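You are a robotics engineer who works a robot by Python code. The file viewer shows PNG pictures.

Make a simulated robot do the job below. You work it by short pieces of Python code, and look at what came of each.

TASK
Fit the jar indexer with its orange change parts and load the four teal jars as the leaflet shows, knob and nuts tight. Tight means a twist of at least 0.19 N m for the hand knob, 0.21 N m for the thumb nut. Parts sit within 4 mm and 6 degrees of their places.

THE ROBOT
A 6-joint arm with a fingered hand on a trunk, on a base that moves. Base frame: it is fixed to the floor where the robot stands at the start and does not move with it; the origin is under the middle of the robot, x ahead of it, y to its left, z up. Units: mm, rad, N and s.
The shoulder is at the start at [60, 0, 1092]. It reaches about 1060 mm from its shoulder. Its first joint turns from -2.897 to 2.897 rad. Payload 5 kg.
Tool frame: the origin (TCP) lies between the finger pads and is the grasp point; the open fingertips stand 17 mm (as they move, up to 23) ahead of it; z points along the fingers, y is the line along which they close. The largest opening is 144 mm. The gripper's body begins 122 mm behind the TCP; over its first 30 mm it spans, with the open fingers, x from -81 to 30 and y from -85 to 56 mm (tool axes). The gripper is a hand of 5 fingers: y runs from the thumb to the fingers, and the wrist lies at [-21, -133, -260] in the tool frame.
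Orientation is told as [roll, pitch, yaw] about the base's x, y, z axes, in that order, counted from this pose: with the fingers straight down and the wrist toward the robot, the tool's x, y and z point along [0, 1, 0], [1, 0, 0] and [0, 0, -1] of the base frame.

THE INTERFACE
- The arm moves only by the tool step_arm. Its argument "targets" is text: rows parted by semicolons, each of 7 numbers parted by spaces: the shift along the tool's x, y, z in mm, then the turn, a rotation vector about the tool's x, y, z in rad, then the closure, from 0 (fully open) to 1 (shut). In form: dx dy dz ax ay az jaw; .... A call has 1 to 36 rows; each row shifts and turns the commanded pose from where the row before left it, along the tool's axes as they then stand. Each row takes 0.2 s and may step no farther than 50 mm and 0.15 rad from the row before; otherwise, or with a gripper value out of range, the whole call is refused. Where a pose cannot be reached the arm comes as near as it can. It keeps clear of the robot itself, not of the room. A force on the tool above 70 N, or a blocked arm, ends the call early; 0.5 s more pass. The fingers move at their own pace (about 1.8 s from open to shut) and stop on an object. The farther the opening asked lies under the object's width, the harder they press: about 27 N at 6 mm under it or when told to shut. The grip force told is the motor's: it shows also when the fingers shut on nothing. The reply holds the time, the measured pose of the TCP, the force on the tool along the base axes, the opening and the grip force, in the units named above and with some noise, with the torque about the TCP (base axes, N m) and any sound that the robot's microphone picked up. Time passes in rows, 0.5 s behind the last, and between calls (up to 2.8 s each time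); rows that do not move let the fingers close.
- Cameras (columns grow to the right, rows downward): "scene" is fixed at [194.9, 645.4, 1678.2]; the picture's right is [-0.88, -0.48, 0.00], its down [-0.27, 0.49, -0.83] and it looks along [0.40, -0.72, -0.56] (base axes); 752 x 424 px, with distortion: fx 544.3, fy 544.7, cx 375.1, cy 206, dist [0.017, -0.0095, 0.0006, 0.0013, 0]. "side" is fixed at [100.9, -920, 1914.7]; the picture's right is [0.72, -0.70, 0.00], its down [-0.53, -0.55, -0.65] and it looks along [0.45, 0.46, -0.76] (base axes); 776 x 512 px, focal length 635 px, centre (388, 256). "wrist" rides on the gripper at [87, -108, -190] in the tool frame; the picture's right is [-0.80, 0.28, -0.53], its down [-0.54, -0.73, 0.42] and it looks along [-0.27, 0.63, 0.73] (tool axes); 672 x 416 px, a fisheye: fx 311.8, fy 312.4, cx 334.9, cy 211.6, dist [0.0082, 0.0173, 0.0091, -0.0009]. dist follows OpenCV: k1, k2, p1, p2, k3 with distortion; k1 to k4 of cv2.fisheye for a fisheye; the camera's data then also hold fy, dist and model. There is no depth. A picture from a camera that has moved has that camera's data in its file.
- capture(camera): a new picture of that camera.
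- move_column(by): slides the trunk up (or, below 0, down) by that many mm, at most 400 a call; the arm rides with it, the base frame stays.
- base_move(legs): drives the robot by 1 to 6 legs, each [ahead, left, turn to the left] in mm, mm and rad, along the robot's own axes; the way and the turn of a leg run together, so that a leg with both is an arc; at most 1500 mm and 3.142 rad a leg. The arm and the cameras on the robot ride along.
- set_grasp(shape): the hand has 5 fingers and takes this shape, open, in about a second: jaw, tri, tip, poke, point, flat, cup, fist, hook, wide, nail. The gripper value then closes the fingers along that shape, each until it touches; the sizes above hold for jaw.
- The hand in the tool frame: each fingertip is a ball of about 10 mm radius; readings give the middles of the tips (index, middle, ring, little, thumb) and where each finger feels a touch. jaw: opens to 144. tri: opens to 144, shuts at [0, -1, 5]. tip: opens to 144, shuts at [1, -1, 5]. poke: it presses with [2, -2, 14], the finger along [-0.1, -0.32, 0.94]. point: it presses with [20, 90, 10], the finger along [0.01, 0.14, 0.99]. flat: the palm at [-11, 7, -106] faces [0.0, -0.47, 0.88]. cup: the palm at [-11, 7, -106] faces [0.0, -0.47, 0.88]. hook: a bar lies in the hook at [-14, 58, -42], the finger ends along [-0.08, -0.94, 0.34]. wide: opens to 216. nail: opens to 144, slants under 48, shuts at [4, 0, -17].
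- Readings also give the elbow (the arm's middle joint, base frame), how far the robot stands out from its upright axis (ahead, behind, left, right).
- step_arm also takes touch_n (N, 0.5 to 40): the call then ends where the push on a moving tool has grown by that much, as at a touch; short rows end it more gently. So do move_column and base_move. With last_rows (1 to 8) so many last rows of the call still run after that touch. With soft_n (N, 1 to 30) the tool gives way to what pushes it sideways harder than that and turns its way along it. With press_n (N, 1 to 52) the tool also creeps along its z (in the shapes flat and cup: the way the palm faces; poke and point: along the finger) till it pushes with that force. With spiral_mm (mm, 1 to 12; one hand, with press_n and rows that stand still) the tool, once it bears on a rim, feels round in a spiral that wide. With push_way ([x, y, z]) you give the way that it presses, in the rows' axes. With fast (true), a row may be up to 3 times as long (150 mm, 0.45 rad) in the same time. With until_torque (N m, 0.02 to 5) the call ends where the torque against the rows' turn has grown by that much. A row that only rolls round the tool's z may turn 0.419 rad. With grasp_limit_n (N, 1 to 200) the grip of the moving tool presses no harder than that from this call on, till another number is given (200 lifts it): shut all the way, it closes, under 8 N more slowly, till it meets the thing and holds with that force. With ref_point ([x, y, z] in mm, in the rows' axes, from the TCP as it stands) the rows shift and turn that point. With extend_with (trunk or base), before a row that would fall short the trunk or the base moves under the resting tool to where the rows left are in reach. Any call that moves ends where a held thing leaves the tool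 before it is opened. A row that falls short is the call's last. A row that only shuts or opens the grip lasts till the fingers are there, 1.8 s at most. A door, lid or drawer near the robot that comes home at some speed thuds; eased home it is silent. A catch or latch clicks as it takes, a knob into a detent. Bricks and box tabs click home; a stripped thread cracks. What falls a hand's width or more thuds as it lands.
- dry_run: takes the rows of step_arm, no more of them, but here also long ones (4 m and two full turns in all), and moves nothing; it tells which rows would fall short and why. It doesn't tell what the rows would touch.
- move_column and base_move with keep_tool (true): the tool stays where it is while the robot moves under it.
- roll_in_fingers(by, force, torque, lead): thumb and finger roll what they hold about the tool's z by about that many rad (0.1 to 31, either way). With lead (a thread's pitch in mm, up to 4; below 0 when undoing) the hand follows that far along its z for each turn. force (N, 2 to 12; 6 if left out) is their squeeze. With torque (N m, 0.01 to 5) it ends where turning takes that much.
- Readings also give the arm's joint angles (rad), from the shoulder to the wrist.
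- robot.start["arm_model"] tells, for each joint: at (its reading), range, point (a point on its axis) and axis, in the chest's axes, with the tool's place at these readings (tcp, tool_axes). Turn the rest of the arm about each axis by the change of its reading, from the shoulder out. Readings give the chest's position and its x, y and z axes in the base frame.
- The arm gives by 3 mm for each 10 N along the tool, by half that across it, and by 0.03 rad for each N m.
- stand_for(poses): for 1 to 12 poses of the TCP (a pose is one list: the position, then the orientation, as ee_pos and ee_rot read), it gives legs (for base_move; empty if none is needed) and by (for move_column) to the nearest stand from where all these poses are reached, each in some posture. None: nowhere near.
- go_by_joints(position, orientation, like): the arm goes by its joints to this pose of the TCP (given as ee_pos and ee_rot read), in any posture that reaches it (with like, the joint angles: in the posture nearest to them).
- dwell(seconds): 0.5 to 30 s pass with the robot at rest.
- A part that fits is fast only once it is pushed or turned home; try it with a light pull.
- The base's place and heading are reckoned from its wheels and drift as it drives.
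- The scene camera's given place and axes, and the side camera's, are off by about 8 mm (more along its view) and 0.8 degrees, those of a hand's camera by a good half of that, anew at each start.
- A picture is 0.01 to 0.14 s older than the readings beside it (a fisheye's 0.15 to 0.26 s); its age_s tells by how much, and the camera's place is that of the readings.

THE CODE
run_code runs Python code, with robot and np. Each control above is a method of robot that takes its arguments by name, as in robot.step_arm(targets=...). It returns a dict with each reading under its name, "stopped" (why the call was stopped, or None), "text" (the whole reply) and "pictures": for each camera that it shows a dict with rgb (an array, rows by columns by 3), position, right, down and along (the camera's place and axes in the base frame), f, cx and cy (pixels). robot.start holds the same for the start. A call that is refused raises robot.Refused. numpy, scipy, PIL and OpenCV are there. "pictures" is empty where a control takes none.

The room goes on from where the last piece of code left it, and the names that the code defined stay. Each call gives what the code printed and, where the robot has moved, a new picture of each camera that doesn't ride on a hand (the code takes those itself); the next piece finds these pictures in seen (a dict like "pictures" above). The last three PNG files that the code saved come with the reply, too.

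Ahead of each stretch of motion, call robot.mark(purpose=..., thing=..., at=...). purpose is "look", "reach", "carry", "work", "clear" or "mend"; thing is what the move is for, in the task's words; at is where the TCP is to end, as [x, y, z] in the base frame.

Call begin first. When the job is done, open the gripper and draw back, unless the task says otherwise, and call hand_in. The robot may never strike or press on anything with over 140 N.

Request:
begin()

```text
The code runs in /workdir/runs/start0.
time_s: 0.0
ee_pos: [132.5, -335.4, 1188.3]
ee_rot: [0.0, 0.001, 0.0]
ft_force: [0.2, 0.8, 0.1]
wrist_torque: [0.0, 0.03, 0.0]
finger_gap: 143.9
gripper_force: 0.1
shape: jaw
fingertips: [[10.2, 80.3, 5.4], [-16.3, 82.4, 6.2], [-38.4, 83.1, 0.7], [-61.1, 80.3, -26.2], [-0.5, -82.8, 3.1]]
joint angles: [1.742, -0.257, 0.0, 1.909, -0.007, 1.962, -2.398]
elbow: [67.0, 51.6, 1444.2]
trunk travel left (down, up): [-501.0, 89.0]
robot x, y, heading: [4.2, -0.1, -0.006]
stands out: [319.0, 319.0, 319.0, 423.0]
chest position: [-0.7, -0.8, 1091.9]
chest axes: [[1.0, 0.0, 0.0004], [0.0, 1.0, 0.0003], [-0.0004, -0.0003, 1.0]]
at 0 s; pictures: scene, side
```

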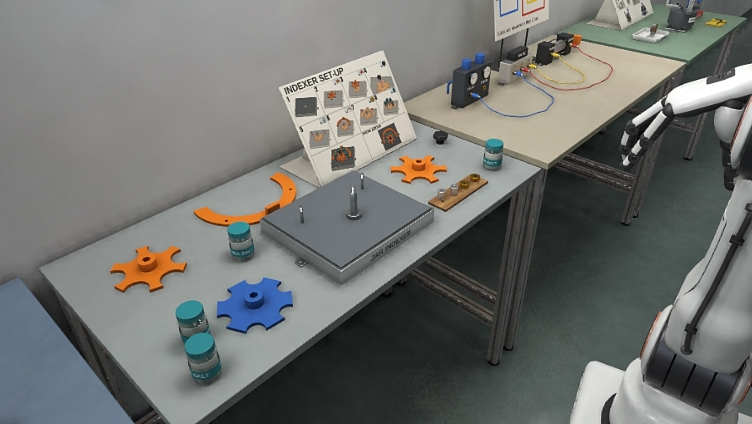

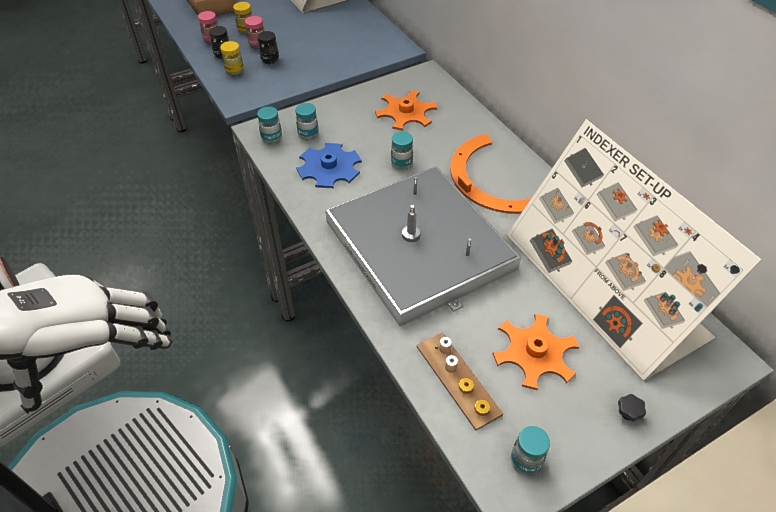

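```python
import numpy as np, cv2
from PIL import Image
print(robot.start.keys())
for k,v in robot.start.items():
    if k not in('pictures','text'): print(k,v)
P=robot.start['pictures']
for k,v in P.items():
    print(k,{a:b for a,b in v.items() if a!='rgb'})
def crop(im,box,s,name):
    x0,y0,x1,y1=box
    c=cv2.resize(im[y0:y1,x0:x1],None,fx=s,fy=s,interpolation=cv2.INTER_CUBIC)
    Image.fromarray(c).save(name)
crop(P['side']['rgb'],(500,110,776,390),4,'a.png')
crop(P['scene']['rgb'],(270,40,430,190),7,'b.png')
w=robot.capture(camera='wrist')
print(w.keys())
Image.fromarray(w['pictures']['wrist']['rgb']).save('c.png')
print({a:b for a,b in w['pictures']['wrist'].items() if a!='rgb'})
```

```text
dict_keys(['stopped', 'text', 'time_s', 'ee_pos', 'ee_rot', 'ft_force', 'wrist_torque', 'finger_gap', 'gripper_force', 'shape', 'fingertips', 'joint angles', 'elbow', 'trunk travel left (down, up)', 'robot x, y, heading', 'stands out', 'chest position', 'chest axes', 'pictures', 'arm_model'])
stopped None
time_s 0.0
ee_pos [132.5, -335.4, 1188.3]
ee_rot [0.0, 0.001, 0.0]
ft_force [0.2, 0.8, 0.1]
wrist_torque [0.0, 0.03, 0.0]
finger_gap 143.9
gripper_force 0.1
shape jaw
fingertips [[10.2, 80.3, 5.4], [-16.3, 82.4, 6.2], [-38.4, 83.1, 0.7], [-61.1, 80.3, -26.2], [-0.5, -82.8, 3.1]]
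joint angles [1.742, -0.257, 0.0, 1.909, -0.007, 1.962, -2.398]
elbow [67.0, 51.6, 1444.2]
trunk travel left (down, up) [-501.0, 89.0]
robot x, y, heading [4.2, -0.1, -0.006]
stands out [319.0, 319.0, 319.0, 423.0]
chest position [-0.7, -0.8, 1091.9]
chest axes [[1.0, 0.0, 0.0004], [0.0, 1.0, 0.0003], [-0.0004, -0.0003, 1.0]]
arm_model {'at': [1.74114, -0.25621, 0.0, 1.91009, -0.00628, 1.96175, -2.39843], 'range': [[-2.86234, 2.86234], [-1.46608, 2.05949], [0.0, 0.0], [0.03491, 2.56563], [-2.86234, 2.86234], [-2.86234, 2.86234], [-3.00197, 3.00197]], 'point': [[60.3, 0.3, -171.4], [60.4, 0.3, 0.2], [65.0, 26.9, 102.9], [69.3, 51.5, 352.3], [46.6, -80.7, 380.5], [-0.5, -354.7, 357.4], [41.6, -354.7, 301.5]], 'axis': [[-0.0004, -0.0003, -1.0], [0.9855, -0.1696, -0.0003], [0.0, 0.0, 0.0], [0.9855, -0.1696, -0.0003], [-0.169, -0.9822, -0.0825], [0.7689, -0.6376, -0.047], [0.6015, -0.0002, -0.7989]], 'slides': [False, False, False, False, False, False, False], 'tcp': [132.7, -333.4, 97.2], 'tool_axes': [[0.0, 1.0, -0.0002], [1.0, 0.0, -0.0004], [-0.0004, -0.0002, -1.0]]}
scene {'position': array([ 194.9,  645.4, 1678.2]), 'right': array([-0.8755, -0.4833,  0.    ]), 'down': array([-0.2722,  0.4932, -0.8262]), 'along': array([ 0.3993, -0.7234, -0.5633]), 'f': 544.3, 'cx': 375.1, 'cy': 206.0, 'fy': 544.7, 'dist': array([ 0.017 , -0.0095,  0.0006,  0.0013,  0.    ]), 'model': 'radial', 'age_s': 0.124}
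wrist {'position': array([  22.2, -246.5, 1378.4]), 'right': array([ 0.2838, -0.7968,  0.5335]), 'down': array([-0.7254, -0.5422, -0.4239]), 'along': array([ 0.6271, -0.2667, -0.7319]), 'f': 311.8, 'cx': 334.9, 'cy': 211.6, 'fy': 312.4, 'dist': array([ 0.0082,  0.0173,  0.0091, -0.0009]), 'model': 'fisheye', 'age_s': 0.228}
side {'position': array([ 100.9, -920. , 1914.7]), 'right': array([ 0.7163, -0.6978,  0.    ]), 'down': array([-0.531 , -0.545 , -0.6488]), 'along': array([ 0.4528,  0.4647, -0.761 ]), 'f': 635.0, 'cx': 388.0, 'cy': 256.0, 'age_s': 0.104}
dict_keys(['stopped', 'text', 'taken', 'pictures'])
{'position': array([  22.2, -246.5, 1378.4]), 'right': array([ 0.2838, -0.7968,  0.5335]), 'down': array([-0.7254, -0.5422, -0.4239]), 'along': array([ 0.6271, -0.2667, -0.7319]), 'f': 311.8, 'cx': 334.9, 'cy': 211.6, 'fy': 312.4, 'dist': array([ 0.0082,  0.0173,  0.0091, -0.0009]), 'model': 'fisheye', 'age_s': 0.228}
at 0 s; pictures: a.png, b.png, c.png
```

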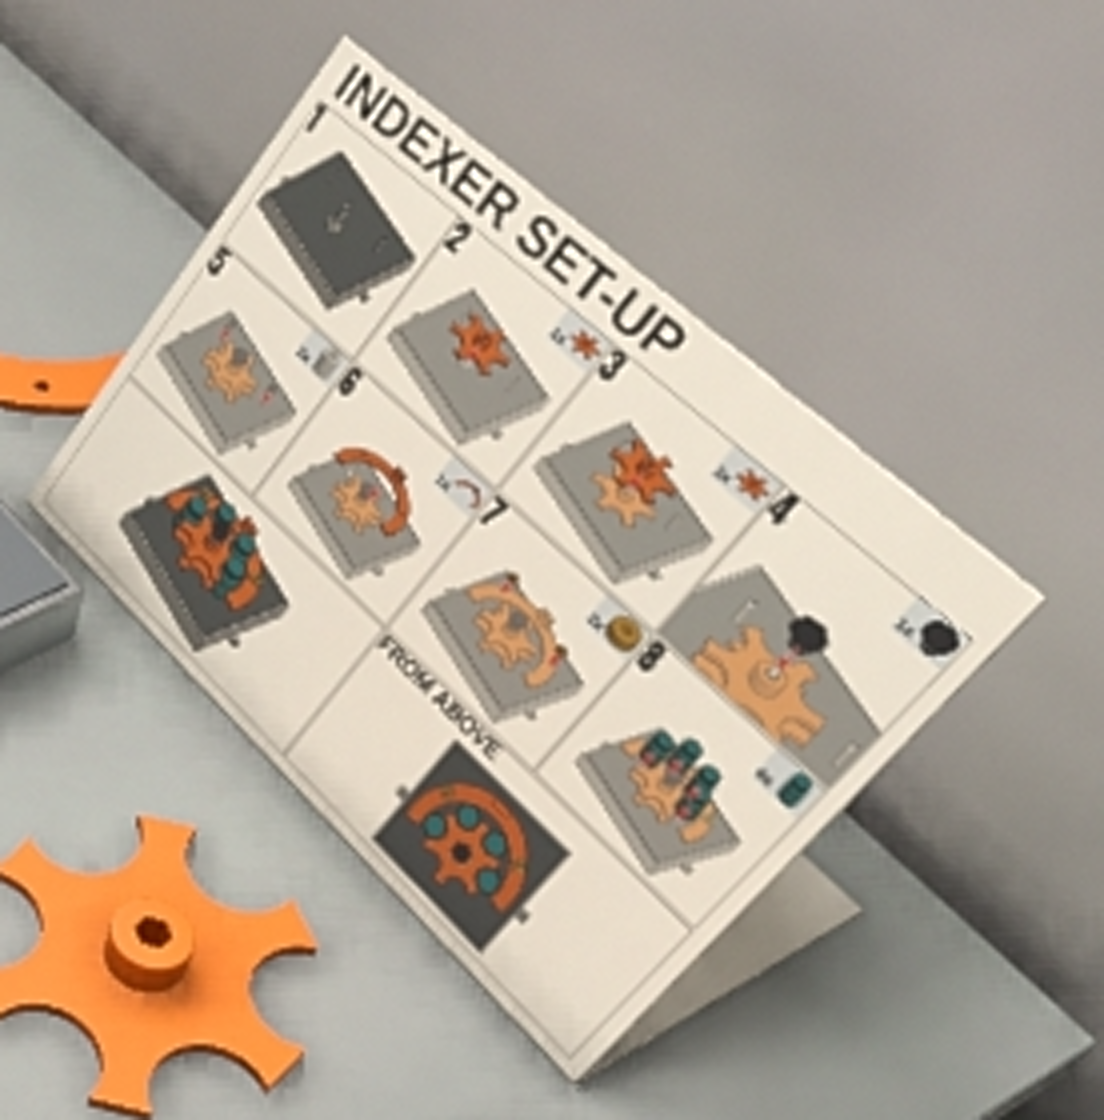

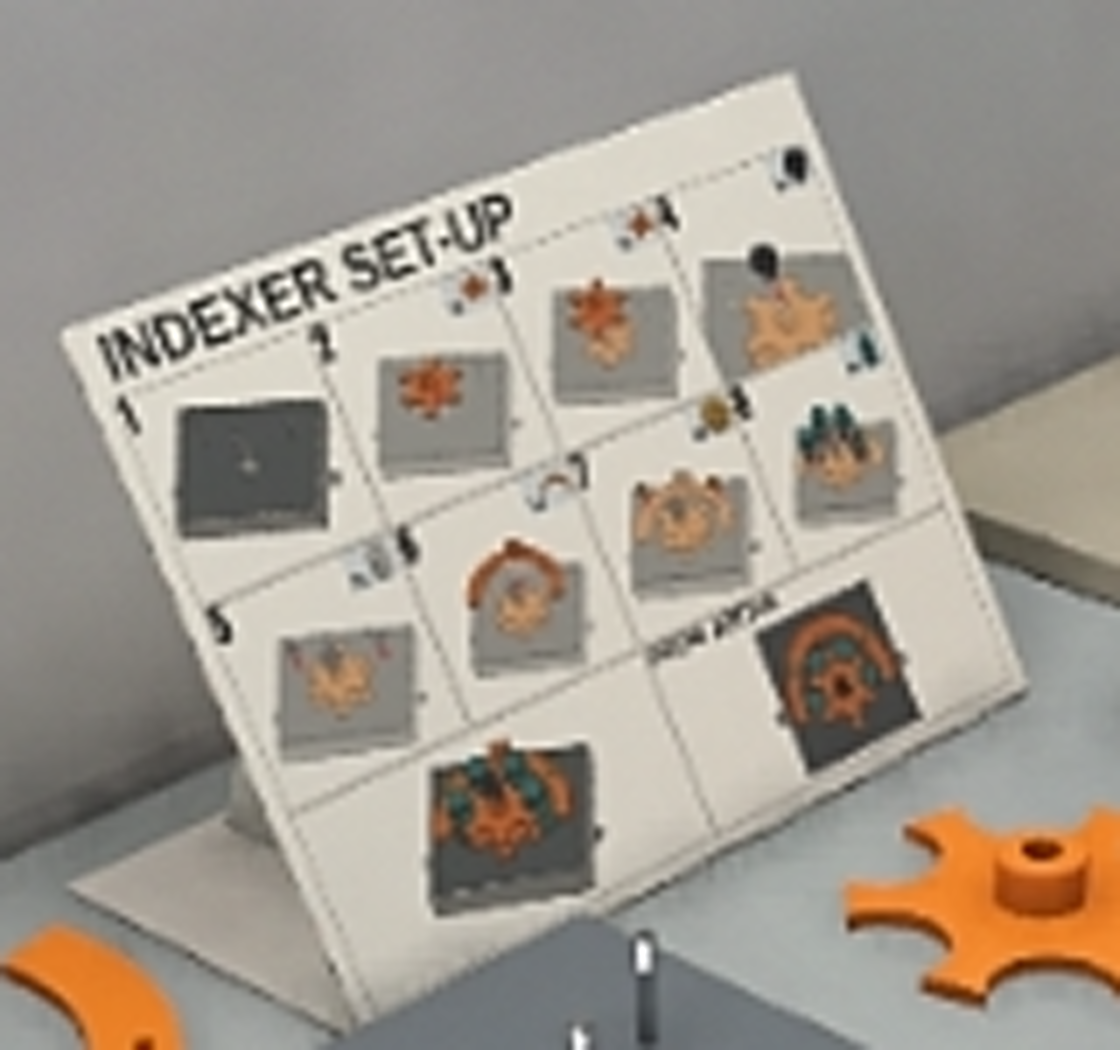

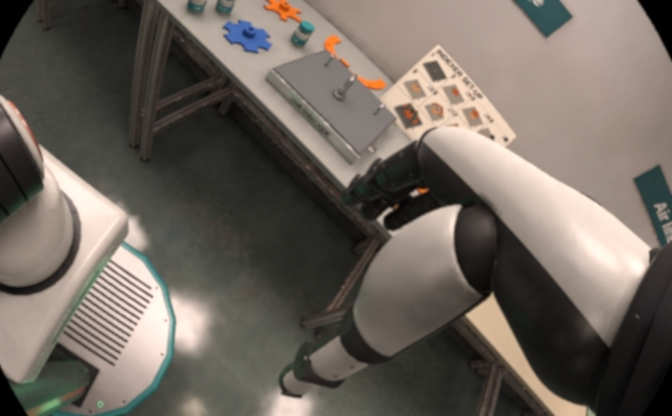

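```python
def avgcap(cam,n=8):
    L=[robot.capture(camera=cam)['pictures'][cam] for i in range(n)]
    d=dict(L[-1]); d['rgb']=np.mean([l['rgb'].astype(np.float32) for l in L],0)
    return d
S0=avgcap('side',12); C0=avgcap('scene',12)
def crop(im,box,s,name=None,grid=0,gain=1):
    x0,y0,x1,y1=box
    c=cv2.resize(np.asarray(im[y0:y1,x0:x1],np.float32),None,fx=s,fy=s,interpolation=cv2.INTER_CUBIC)
    c=np.clip(c*gain,0,255).astype(np.uint8).copy()
    if grid:
        for x in range((x0//grid+1)*grid,x1,grid):
            X=int((x-x0+.5)*s); cv2.line(c,(X,0),(X,8),(255,0,0),1); cv2.putText(c,str(x),(X+2,18),0,0.4,(255,0,0),1)
        for y in range((y0//grid+1)*grid,y1,grid):
            Y=int((y-y0+.5)*s); cv2.line(c,(0,Y),(8,Y),(255,0,0),1); cv2.putText(c,str(y),(10,Y+4),0,0.4,(255,0,0),1)
    if name: Image.fromarray(c).save(name)
    return c
crop(S0['rgb'],(240,80,540,330),4,'a.png',20)
crop(S0['rgb'],(400,290,680,490),4,'b.png',20)
crop(C0['rgb'],(240,120,520,300),4,'c.png',20)
```

```text
at 0 s; pictures: a.png, b.png, c.png
```

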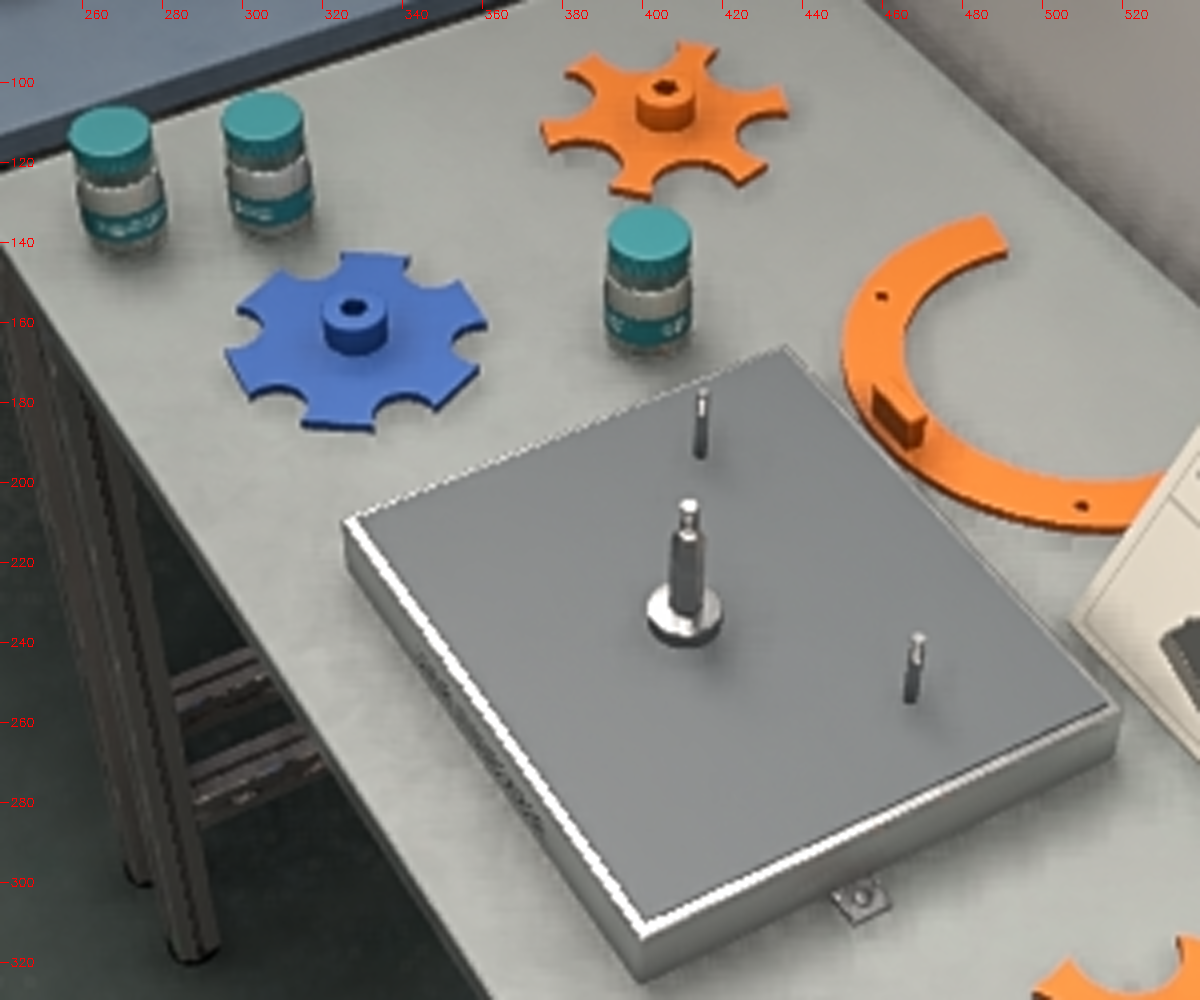

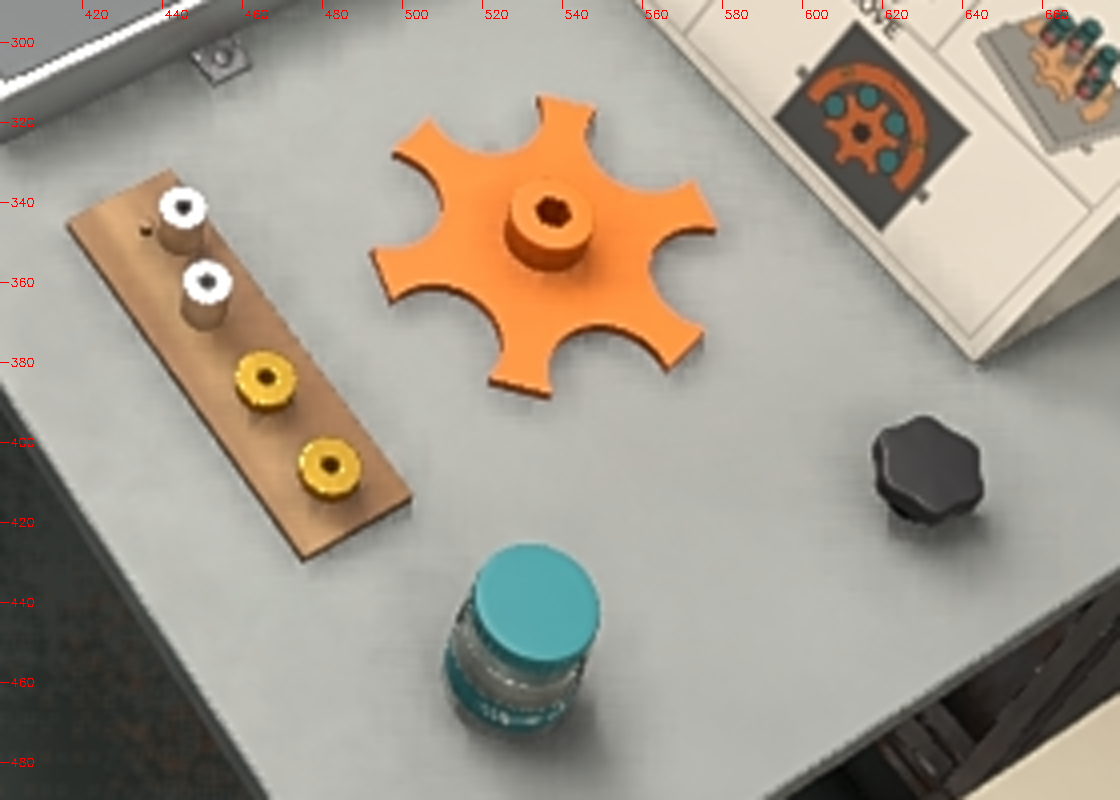

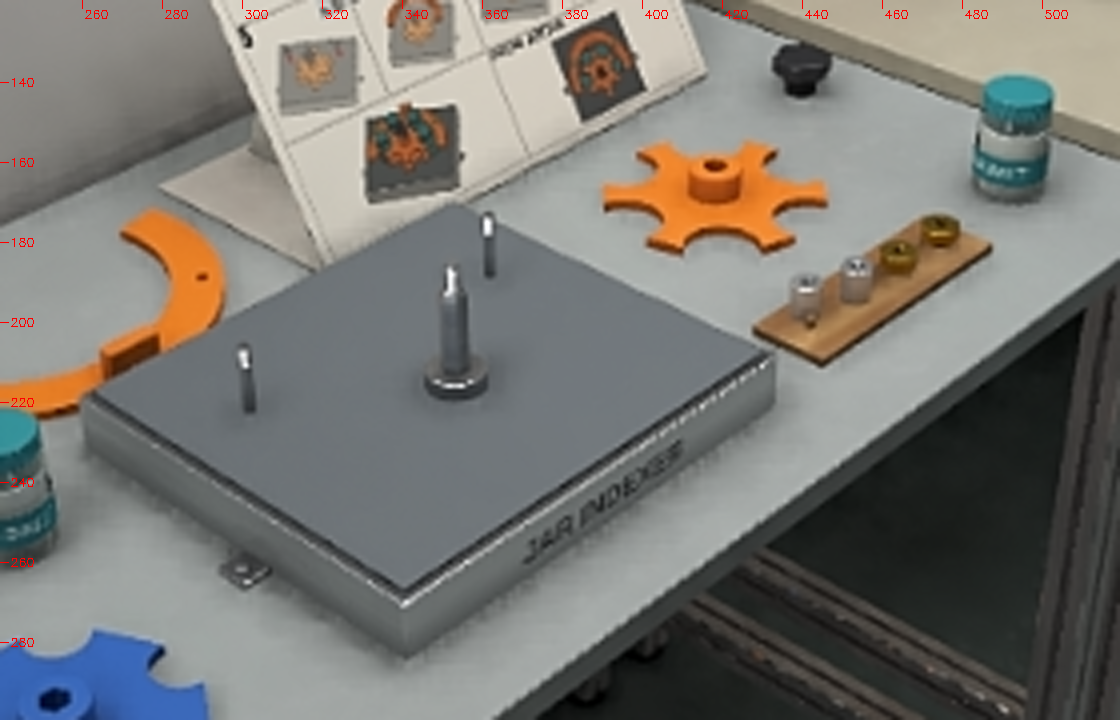

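```python
src=np.float32([[586,119],[761,259],[645,380],[507.5,233]])
W,H=1500,1100
M=cv2.getPerspectiveTransform(src,np.float32([[0,0],[W,0],[W,H],[0,H]]))
r=cv2.warpPerspective(S0['rgb'],M,(W,H),flags=cv2.INTER_LANCZOS4)
r=r+1.0*(r-cv2.GaussianBlur(r,(0,0),5))
Image.fromarray(np.clip(r,0,255).astype(np.uint8)).save('a.png')
crop(C0['rgb'],(90,170,330,400),5,'b.png',20)
crop(S0['rgb'],(360,80,460,140),10,'c.png',10)
```

```text
at 0 s; pictures: a.png, b.png, c.png
```

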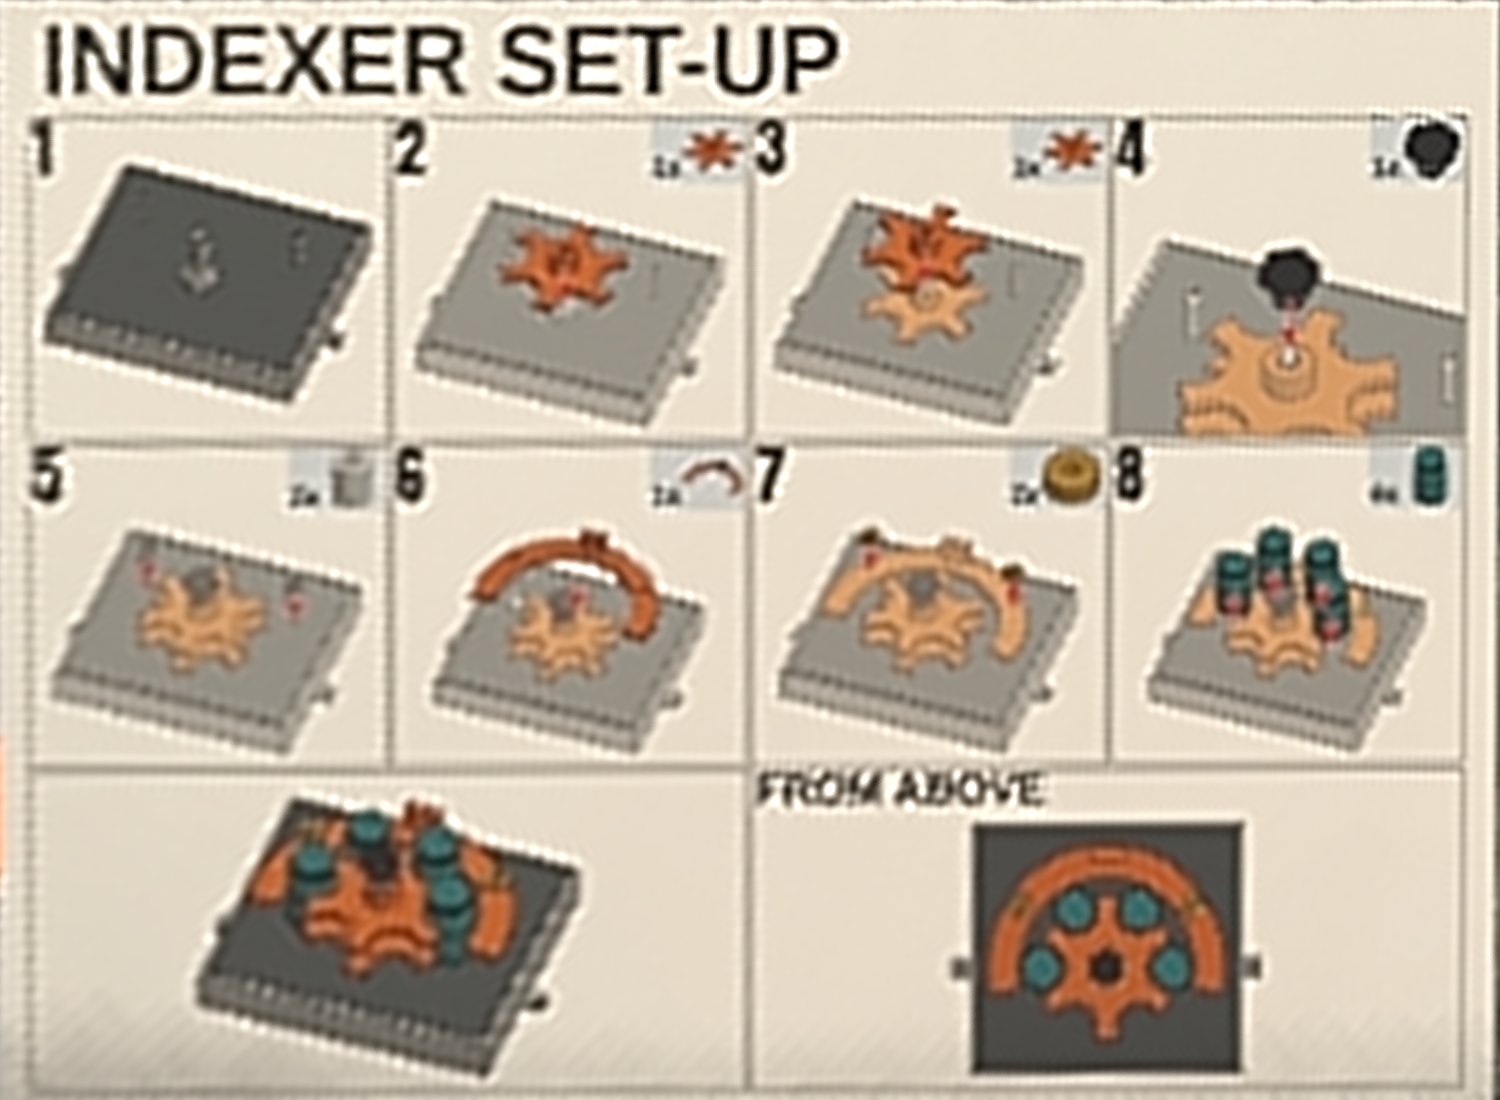

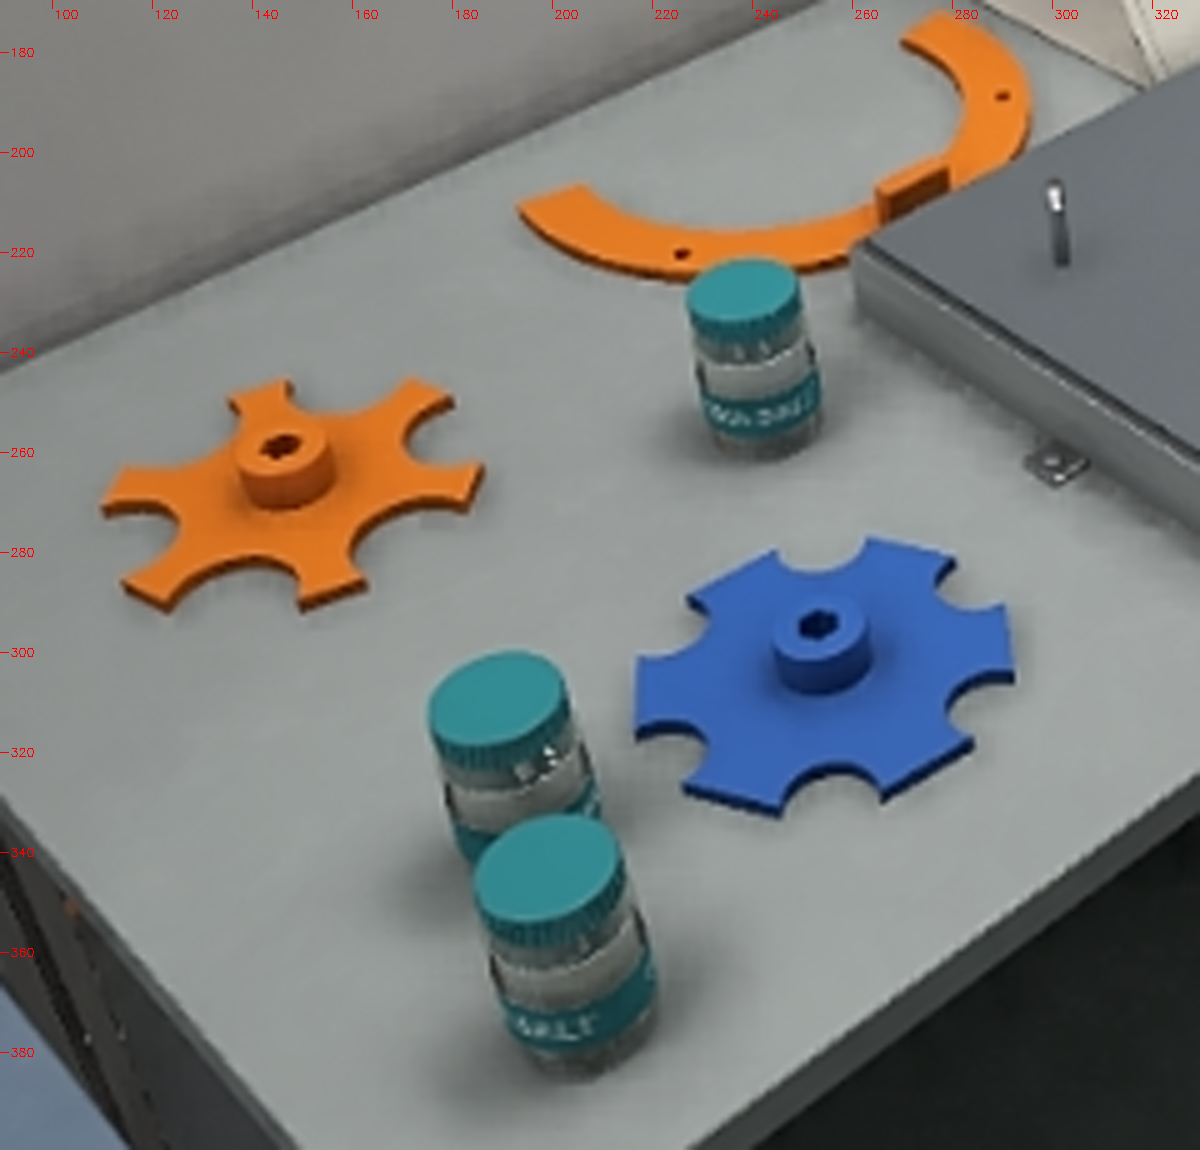

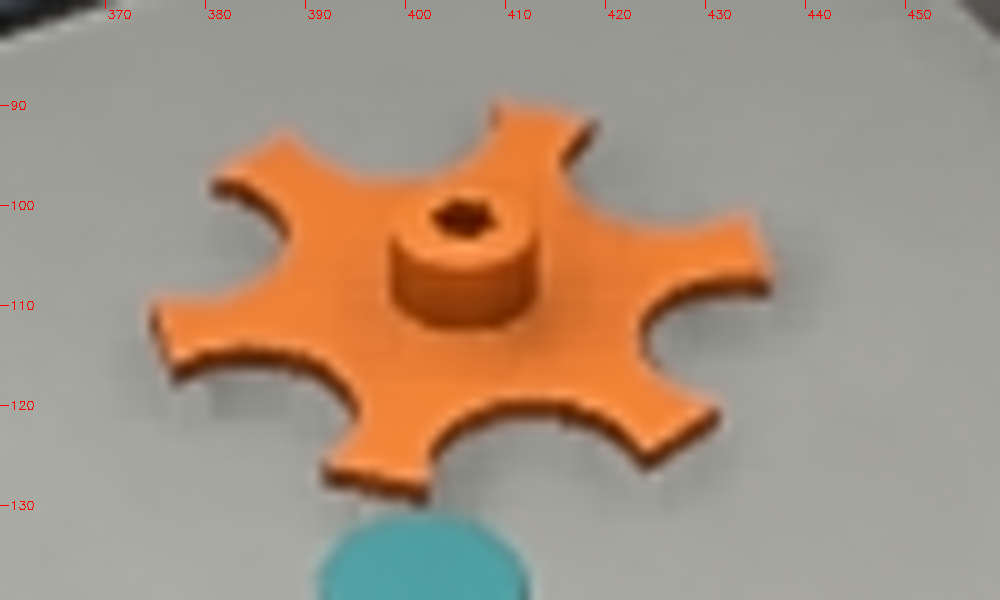

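```python
from scipy.spatial.transform import Rotation as Rot
from scipy.optimize import least_squares
def camR(c): 
    R=np.array([c['right'],c['down'],c['along']],float)
    u,s,vt=np.linalg.svd(R); return u@vt
def proj(c,X):
    X=np.atleast_2d(np.asarray(X,float)); q=(X-c['position'])@camR(c).T
    fx=c['f']; fy=c.get('fy',fx); m=c.get('model')
    if m=='fisheye':
        r=np.hypot(q[:,0],q[:,1])+1e-12; th=np.arctan2(r,q[:,2]); k=c['dist']
        td=th*(1+k[0]*th**2+k[1]*th**4+k[2]*th**6+k[3]*th**8)
        x=q[:,0]/r*td; y=q[:,1]/r*td
    else:
        x=q[:,0]/q[:,2]; y=q[:,1]/q[:,2]
        if m=='radial':
            k1,k2,p1,p2,k3=c['dist']; r2=x*x+y*y; d=1+k1*r2+k2*r2**2+k3*r2**3
            x,y=x*d+2*p1*x*y+p2*(r2+2*x*x), y*d+p1*(r2+2*y*y)+2*p2*x*y
    return np.stack([fx*x+c['cx'],fy*y+c['cy']],1)
def ray(c,uv):
    uv=np.atleast_2d(np.asarray(uv,float)); fx=c['f']; fy=c.get('fy',fx); m=c.get('model')
    x=(uv[:,0]-c['cx'])/fx; y=(uv[:,1]-c['cy'])/fy
    if m=='fisheye':
        td=np.hypot(x,y)+1e-12; th=td.copy(); k=c['dist']
        for i in range(20):
            f=th*(1+k[0]*th**2+k[1]*th**4+k[2]*th**6+k[3]*th**8)-td
            th-=f/(1+3*k[0]*th**2+5*k[1]*th**4+7*k[2]*th**6+9*k[3]*th**8)
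        d=np.stack([x/td*np.sin(th),y/td*np.sin(th),np.cos(th)],1)
    else:
        if m=='radial':
            K=np.array([[fx,0,c['cx']],[0,fy,c['cy']],[0,0,1]])
            p=cv2.undistortPoints(uv.reshape(-1,1,2),K,np.array(c['dist'])).reshape(-1,2); x,y=p[:,0],p[:,1]
        d=np.stack([x,y,np.ones_like(x)],1); d/=np.linalg.norm(d,axis=1)[:,None]
    return d@camR(c)
def onz(c,uv,z):
    d=ray(c,uv); t=(z-c['position'][2])/d[:,2]; return c['position']+d*t[:,None]
def tri(obs):
    A=np.zeros((3,3)); b=np.zeros(3)
    for c,uv in obs:
        d=ray(c,uv)[0]; Q=np.eye(3)-np.outer(d,d); A+=Q; b+=Q@c['position']
    X=np.linalg.solve(A,b)
    return X,[np.round(proj(c,X)[0]-uv,1) for c,uv in obs]
def uc(p,o,s): return np.array(p)/s-0.5+np.array(o)
sa=lambda *p:uc(p,(240,80),4); sb=lambda *p:uc(p,(400,290),4); cc=lambda *p:uc(p,(240,120),4); cb=lambda *p:uc(p,(90,170),5)
cor={'shaft':(sa(689,505),cc(451,268)),'studL':(sa(703,393),cc(244,347)),'studR':(sa(919,637),cc(488,215)),
'studLb':(sa(700,456),cc(249,409)),'studRb':(sa(910,699),cc(490,273)),'wR':(sb(552,211),cc(715,165)),'wL':(sa(666,87),cb(281,446)),
'wB':(sa(353,307),cb(819,625)),'g1':(sa(882,296),cb(682,254)),'g2':(sa(1082,506),cb(1003,96)),'sp1':(sb(183,207),cc(807,283)),'sp2':(sb(207,282),cc(856,265)),
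'n1':(sb(266,377),cc(899,251)),'n2':(sb(330,465),cc(940,224)),'jR':(sb(537,602),cc(1018,90)),'jM':(sa(650,234),cb(743,290)),'jL1':(sa(110,131),cb(549,868)),'jL2':(sa(263,116),cb(498,697)),
'knob':(sb(928,466),cc(802,58)),'bFL':(sa(345,520),cc(403,603)),'bFR':(sa(642,935),cc(775,355)),'bBL':(sa(785,345),cc(83,398)),'brd1':(sb(67,222),cc(822,360)),'brd2':(sb(303,557),cc(992,244)),
'leaf':(sb(975,360),cc(707,75)),'leafTL':(np.array([586,119.]),np.array([278.3,86.5])),'leafTR':(np.array([761,259.]),np.array([383,49.8]))}
for k,(a,b) in cor.items():
    X,e=tri([(S0,a),(C0,b)]); print(k,X.round(1),e)
```

```text
shaft [ 778.  -291.8  986.6] [array([-1.1,  1.7]), array([-1.2, -1.2])]
studL [ 874.5 -209.6  947.4] [array([-1.1,  1.9]), array([-1.4, -1.4])]
studR [ 823.5 -413.3  946.7] [array([-1.1,  1.7]), array([-1.1, -1.1])]
studLb [ 874.5 -209.9  900.4] [array([-0.9,  1.4]), array([-1.1, -1.1])]
studRb [ 822.6 -414.3  900.6] [array([-0.9,  1.3]), array([-0.9, -0.9])]
wR [ 764.4 -645.7  883.9] [array([-0.9,  1.2]), array([-0.7, -0.6])]
wL [1118.8   60.3  886.3] [array([-1.2,  2.4]), array([-2.2, -2.3])]
wB [824.5  37.4 888.4] [array([-1. ,  1.6]), array([-1.6, -1.5])]
g1 [1085.5 -164.5  862.7] [array([-1.2,  2.3]), array([-1.7, -1.9])]
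g2 [1031.3 -368.1  861.5] [array([-1.3,  2.1]), array([-1.4, -1.5])]
sp1 [ 638.3 -522.6  888. ] [array([-0.8,  1. ]), array([-0.7, -0.5])]
sp2 [ 616.6 -558.2  888.6] [array([-0.5,  0.6]), array([-0.4, -0.3])]
n1 [ 603.7 -606.9  877.5] [array([-0.6,  0.8]), array([-0.5, -0.4])]
n2 [ 591.5 -655.8  877. ] [array([-0.5,  0.7]), array([-0.4, -0.3])]
jR [ 578.7 -768.6  934.7] [array([-0.2,  0.3]), array([-0.2, -0.1])]
jM [960.2 -82.5 936.7] [array([-1.1,  2. ]), array([-1.6, -1.7])]
jL1 [787.3 219.7 941.1] [array([-1. ,  1.6]), array([-1.9, -1.8])]
jL2 [865.6 165.8 940.1] [array([-1. ,  1.8]), array([-1.9, -1.9])]
knob [ 779.1 -842.8  880.6] [array([-0.8,  1.1]), array([-0.5, -0.5])]
bFL [ 698.  -104.8  898.1] [array([-0.8,  1. ]), array([-1. , -0.9])]
bFR [ 617.5 -421.   897.4] [array([-0.8,  1. ]), array([-0.8, -0.6])]
bBL [ 979.4 -177.3  895.6] [array([-1.4,  2.4]), array([-1.8, -1.9])]
brd1 [ 606.2 -478.7  861.7] [array([-0.5,  0.6]), array([-0.5, -0.4])]
brd2 [ 556.5 -672.3  861.5] [array([-0.4,  0.5]), array([-0.3, -0.2])]
leaf [ 856.7 -827.   855. ] [array([-1.4,  2. ]), array([-1., -1.])]
leafTL [1106.  -455.3 1118.3] [array([-1.3,  2.6]), array([-1.2, -1.7])]
leafTR [1004.2 -866.  1115.6] [array([-1.8,  2.7]), array([-1. , -1.3])]
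at 0 s; pictures: none, as the robot has not moved
```

```python
R0=np.array([[0,1,0],[1,0,0],[0,0,-1]],float).T
def toR(rot): return Rot.from_euler('xyz',rot).as_matrix()@R0
def toRPY(R): return Rot.from_matrix(R@R0.T).as_euler('xyz')
st=robot.start
def tipsW(r): return np.array(r['ee_pos'])+np.array(r['fingertips'])@toR(r['ee_rot']).T
def show(c,box,s,name,pts=None,grid=20,gain=1,lines=None,rad=None):
    im=crop(c['rgb'],box,s,None,grid,gain)
    T=lambda uv:((uv-np.array(box[:2])+.5)*s)
    if pts is not None:
        for i,p in enumerate(T(proj(c,pts))):
            if np.all(np.abs(p)<1e5):
                cv2.drawMarker(im,tuple(int(round(v)) for v in p),(0,255,0),cv2.MARKER_CROSS,9,1)
                if rad:
                    rr=rad/np.linalg.norm(np.atleast_2d(pts)[i]-c['position'])*c['f']*s
                    cv2.circle(im,tuple(int(round(v)) for v in p),int(rr),(0,255,0),1)
    if lines is not None:
        for L in lines:
            cv2.polylines(im,[np.round(T(proj(c,L))*16).astype(np.int32)],False,(0,255,0),1,cv2.LINE_AA,4)
    if name: Image.fromarray(im).save(name)
    return im
tw=tipsW(st)
a=show(S0,(0,270,200,430),5,None,tw,rad=10,gain=1.5)
b=show(C0,(600,60,752,220),5,None,tw,rad=10,gain=1.5)
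Image.fromarray(np.hstack([a,b])).save('a.png')
W0=avgcap('wrist',8)
PX={k:tri([(S0,a),(C0,b)])[0] for k,(a,b) in cor.items()}
show(W0,(170,0,530,230),4,'b.png',np.array(list(PX.values())))
show(W0,(230,130,500,416),4,'c.png',tw,rad=10,gain=1.5)
```

```text
at 0 s; pictures: a.png, b.png, c.png
```

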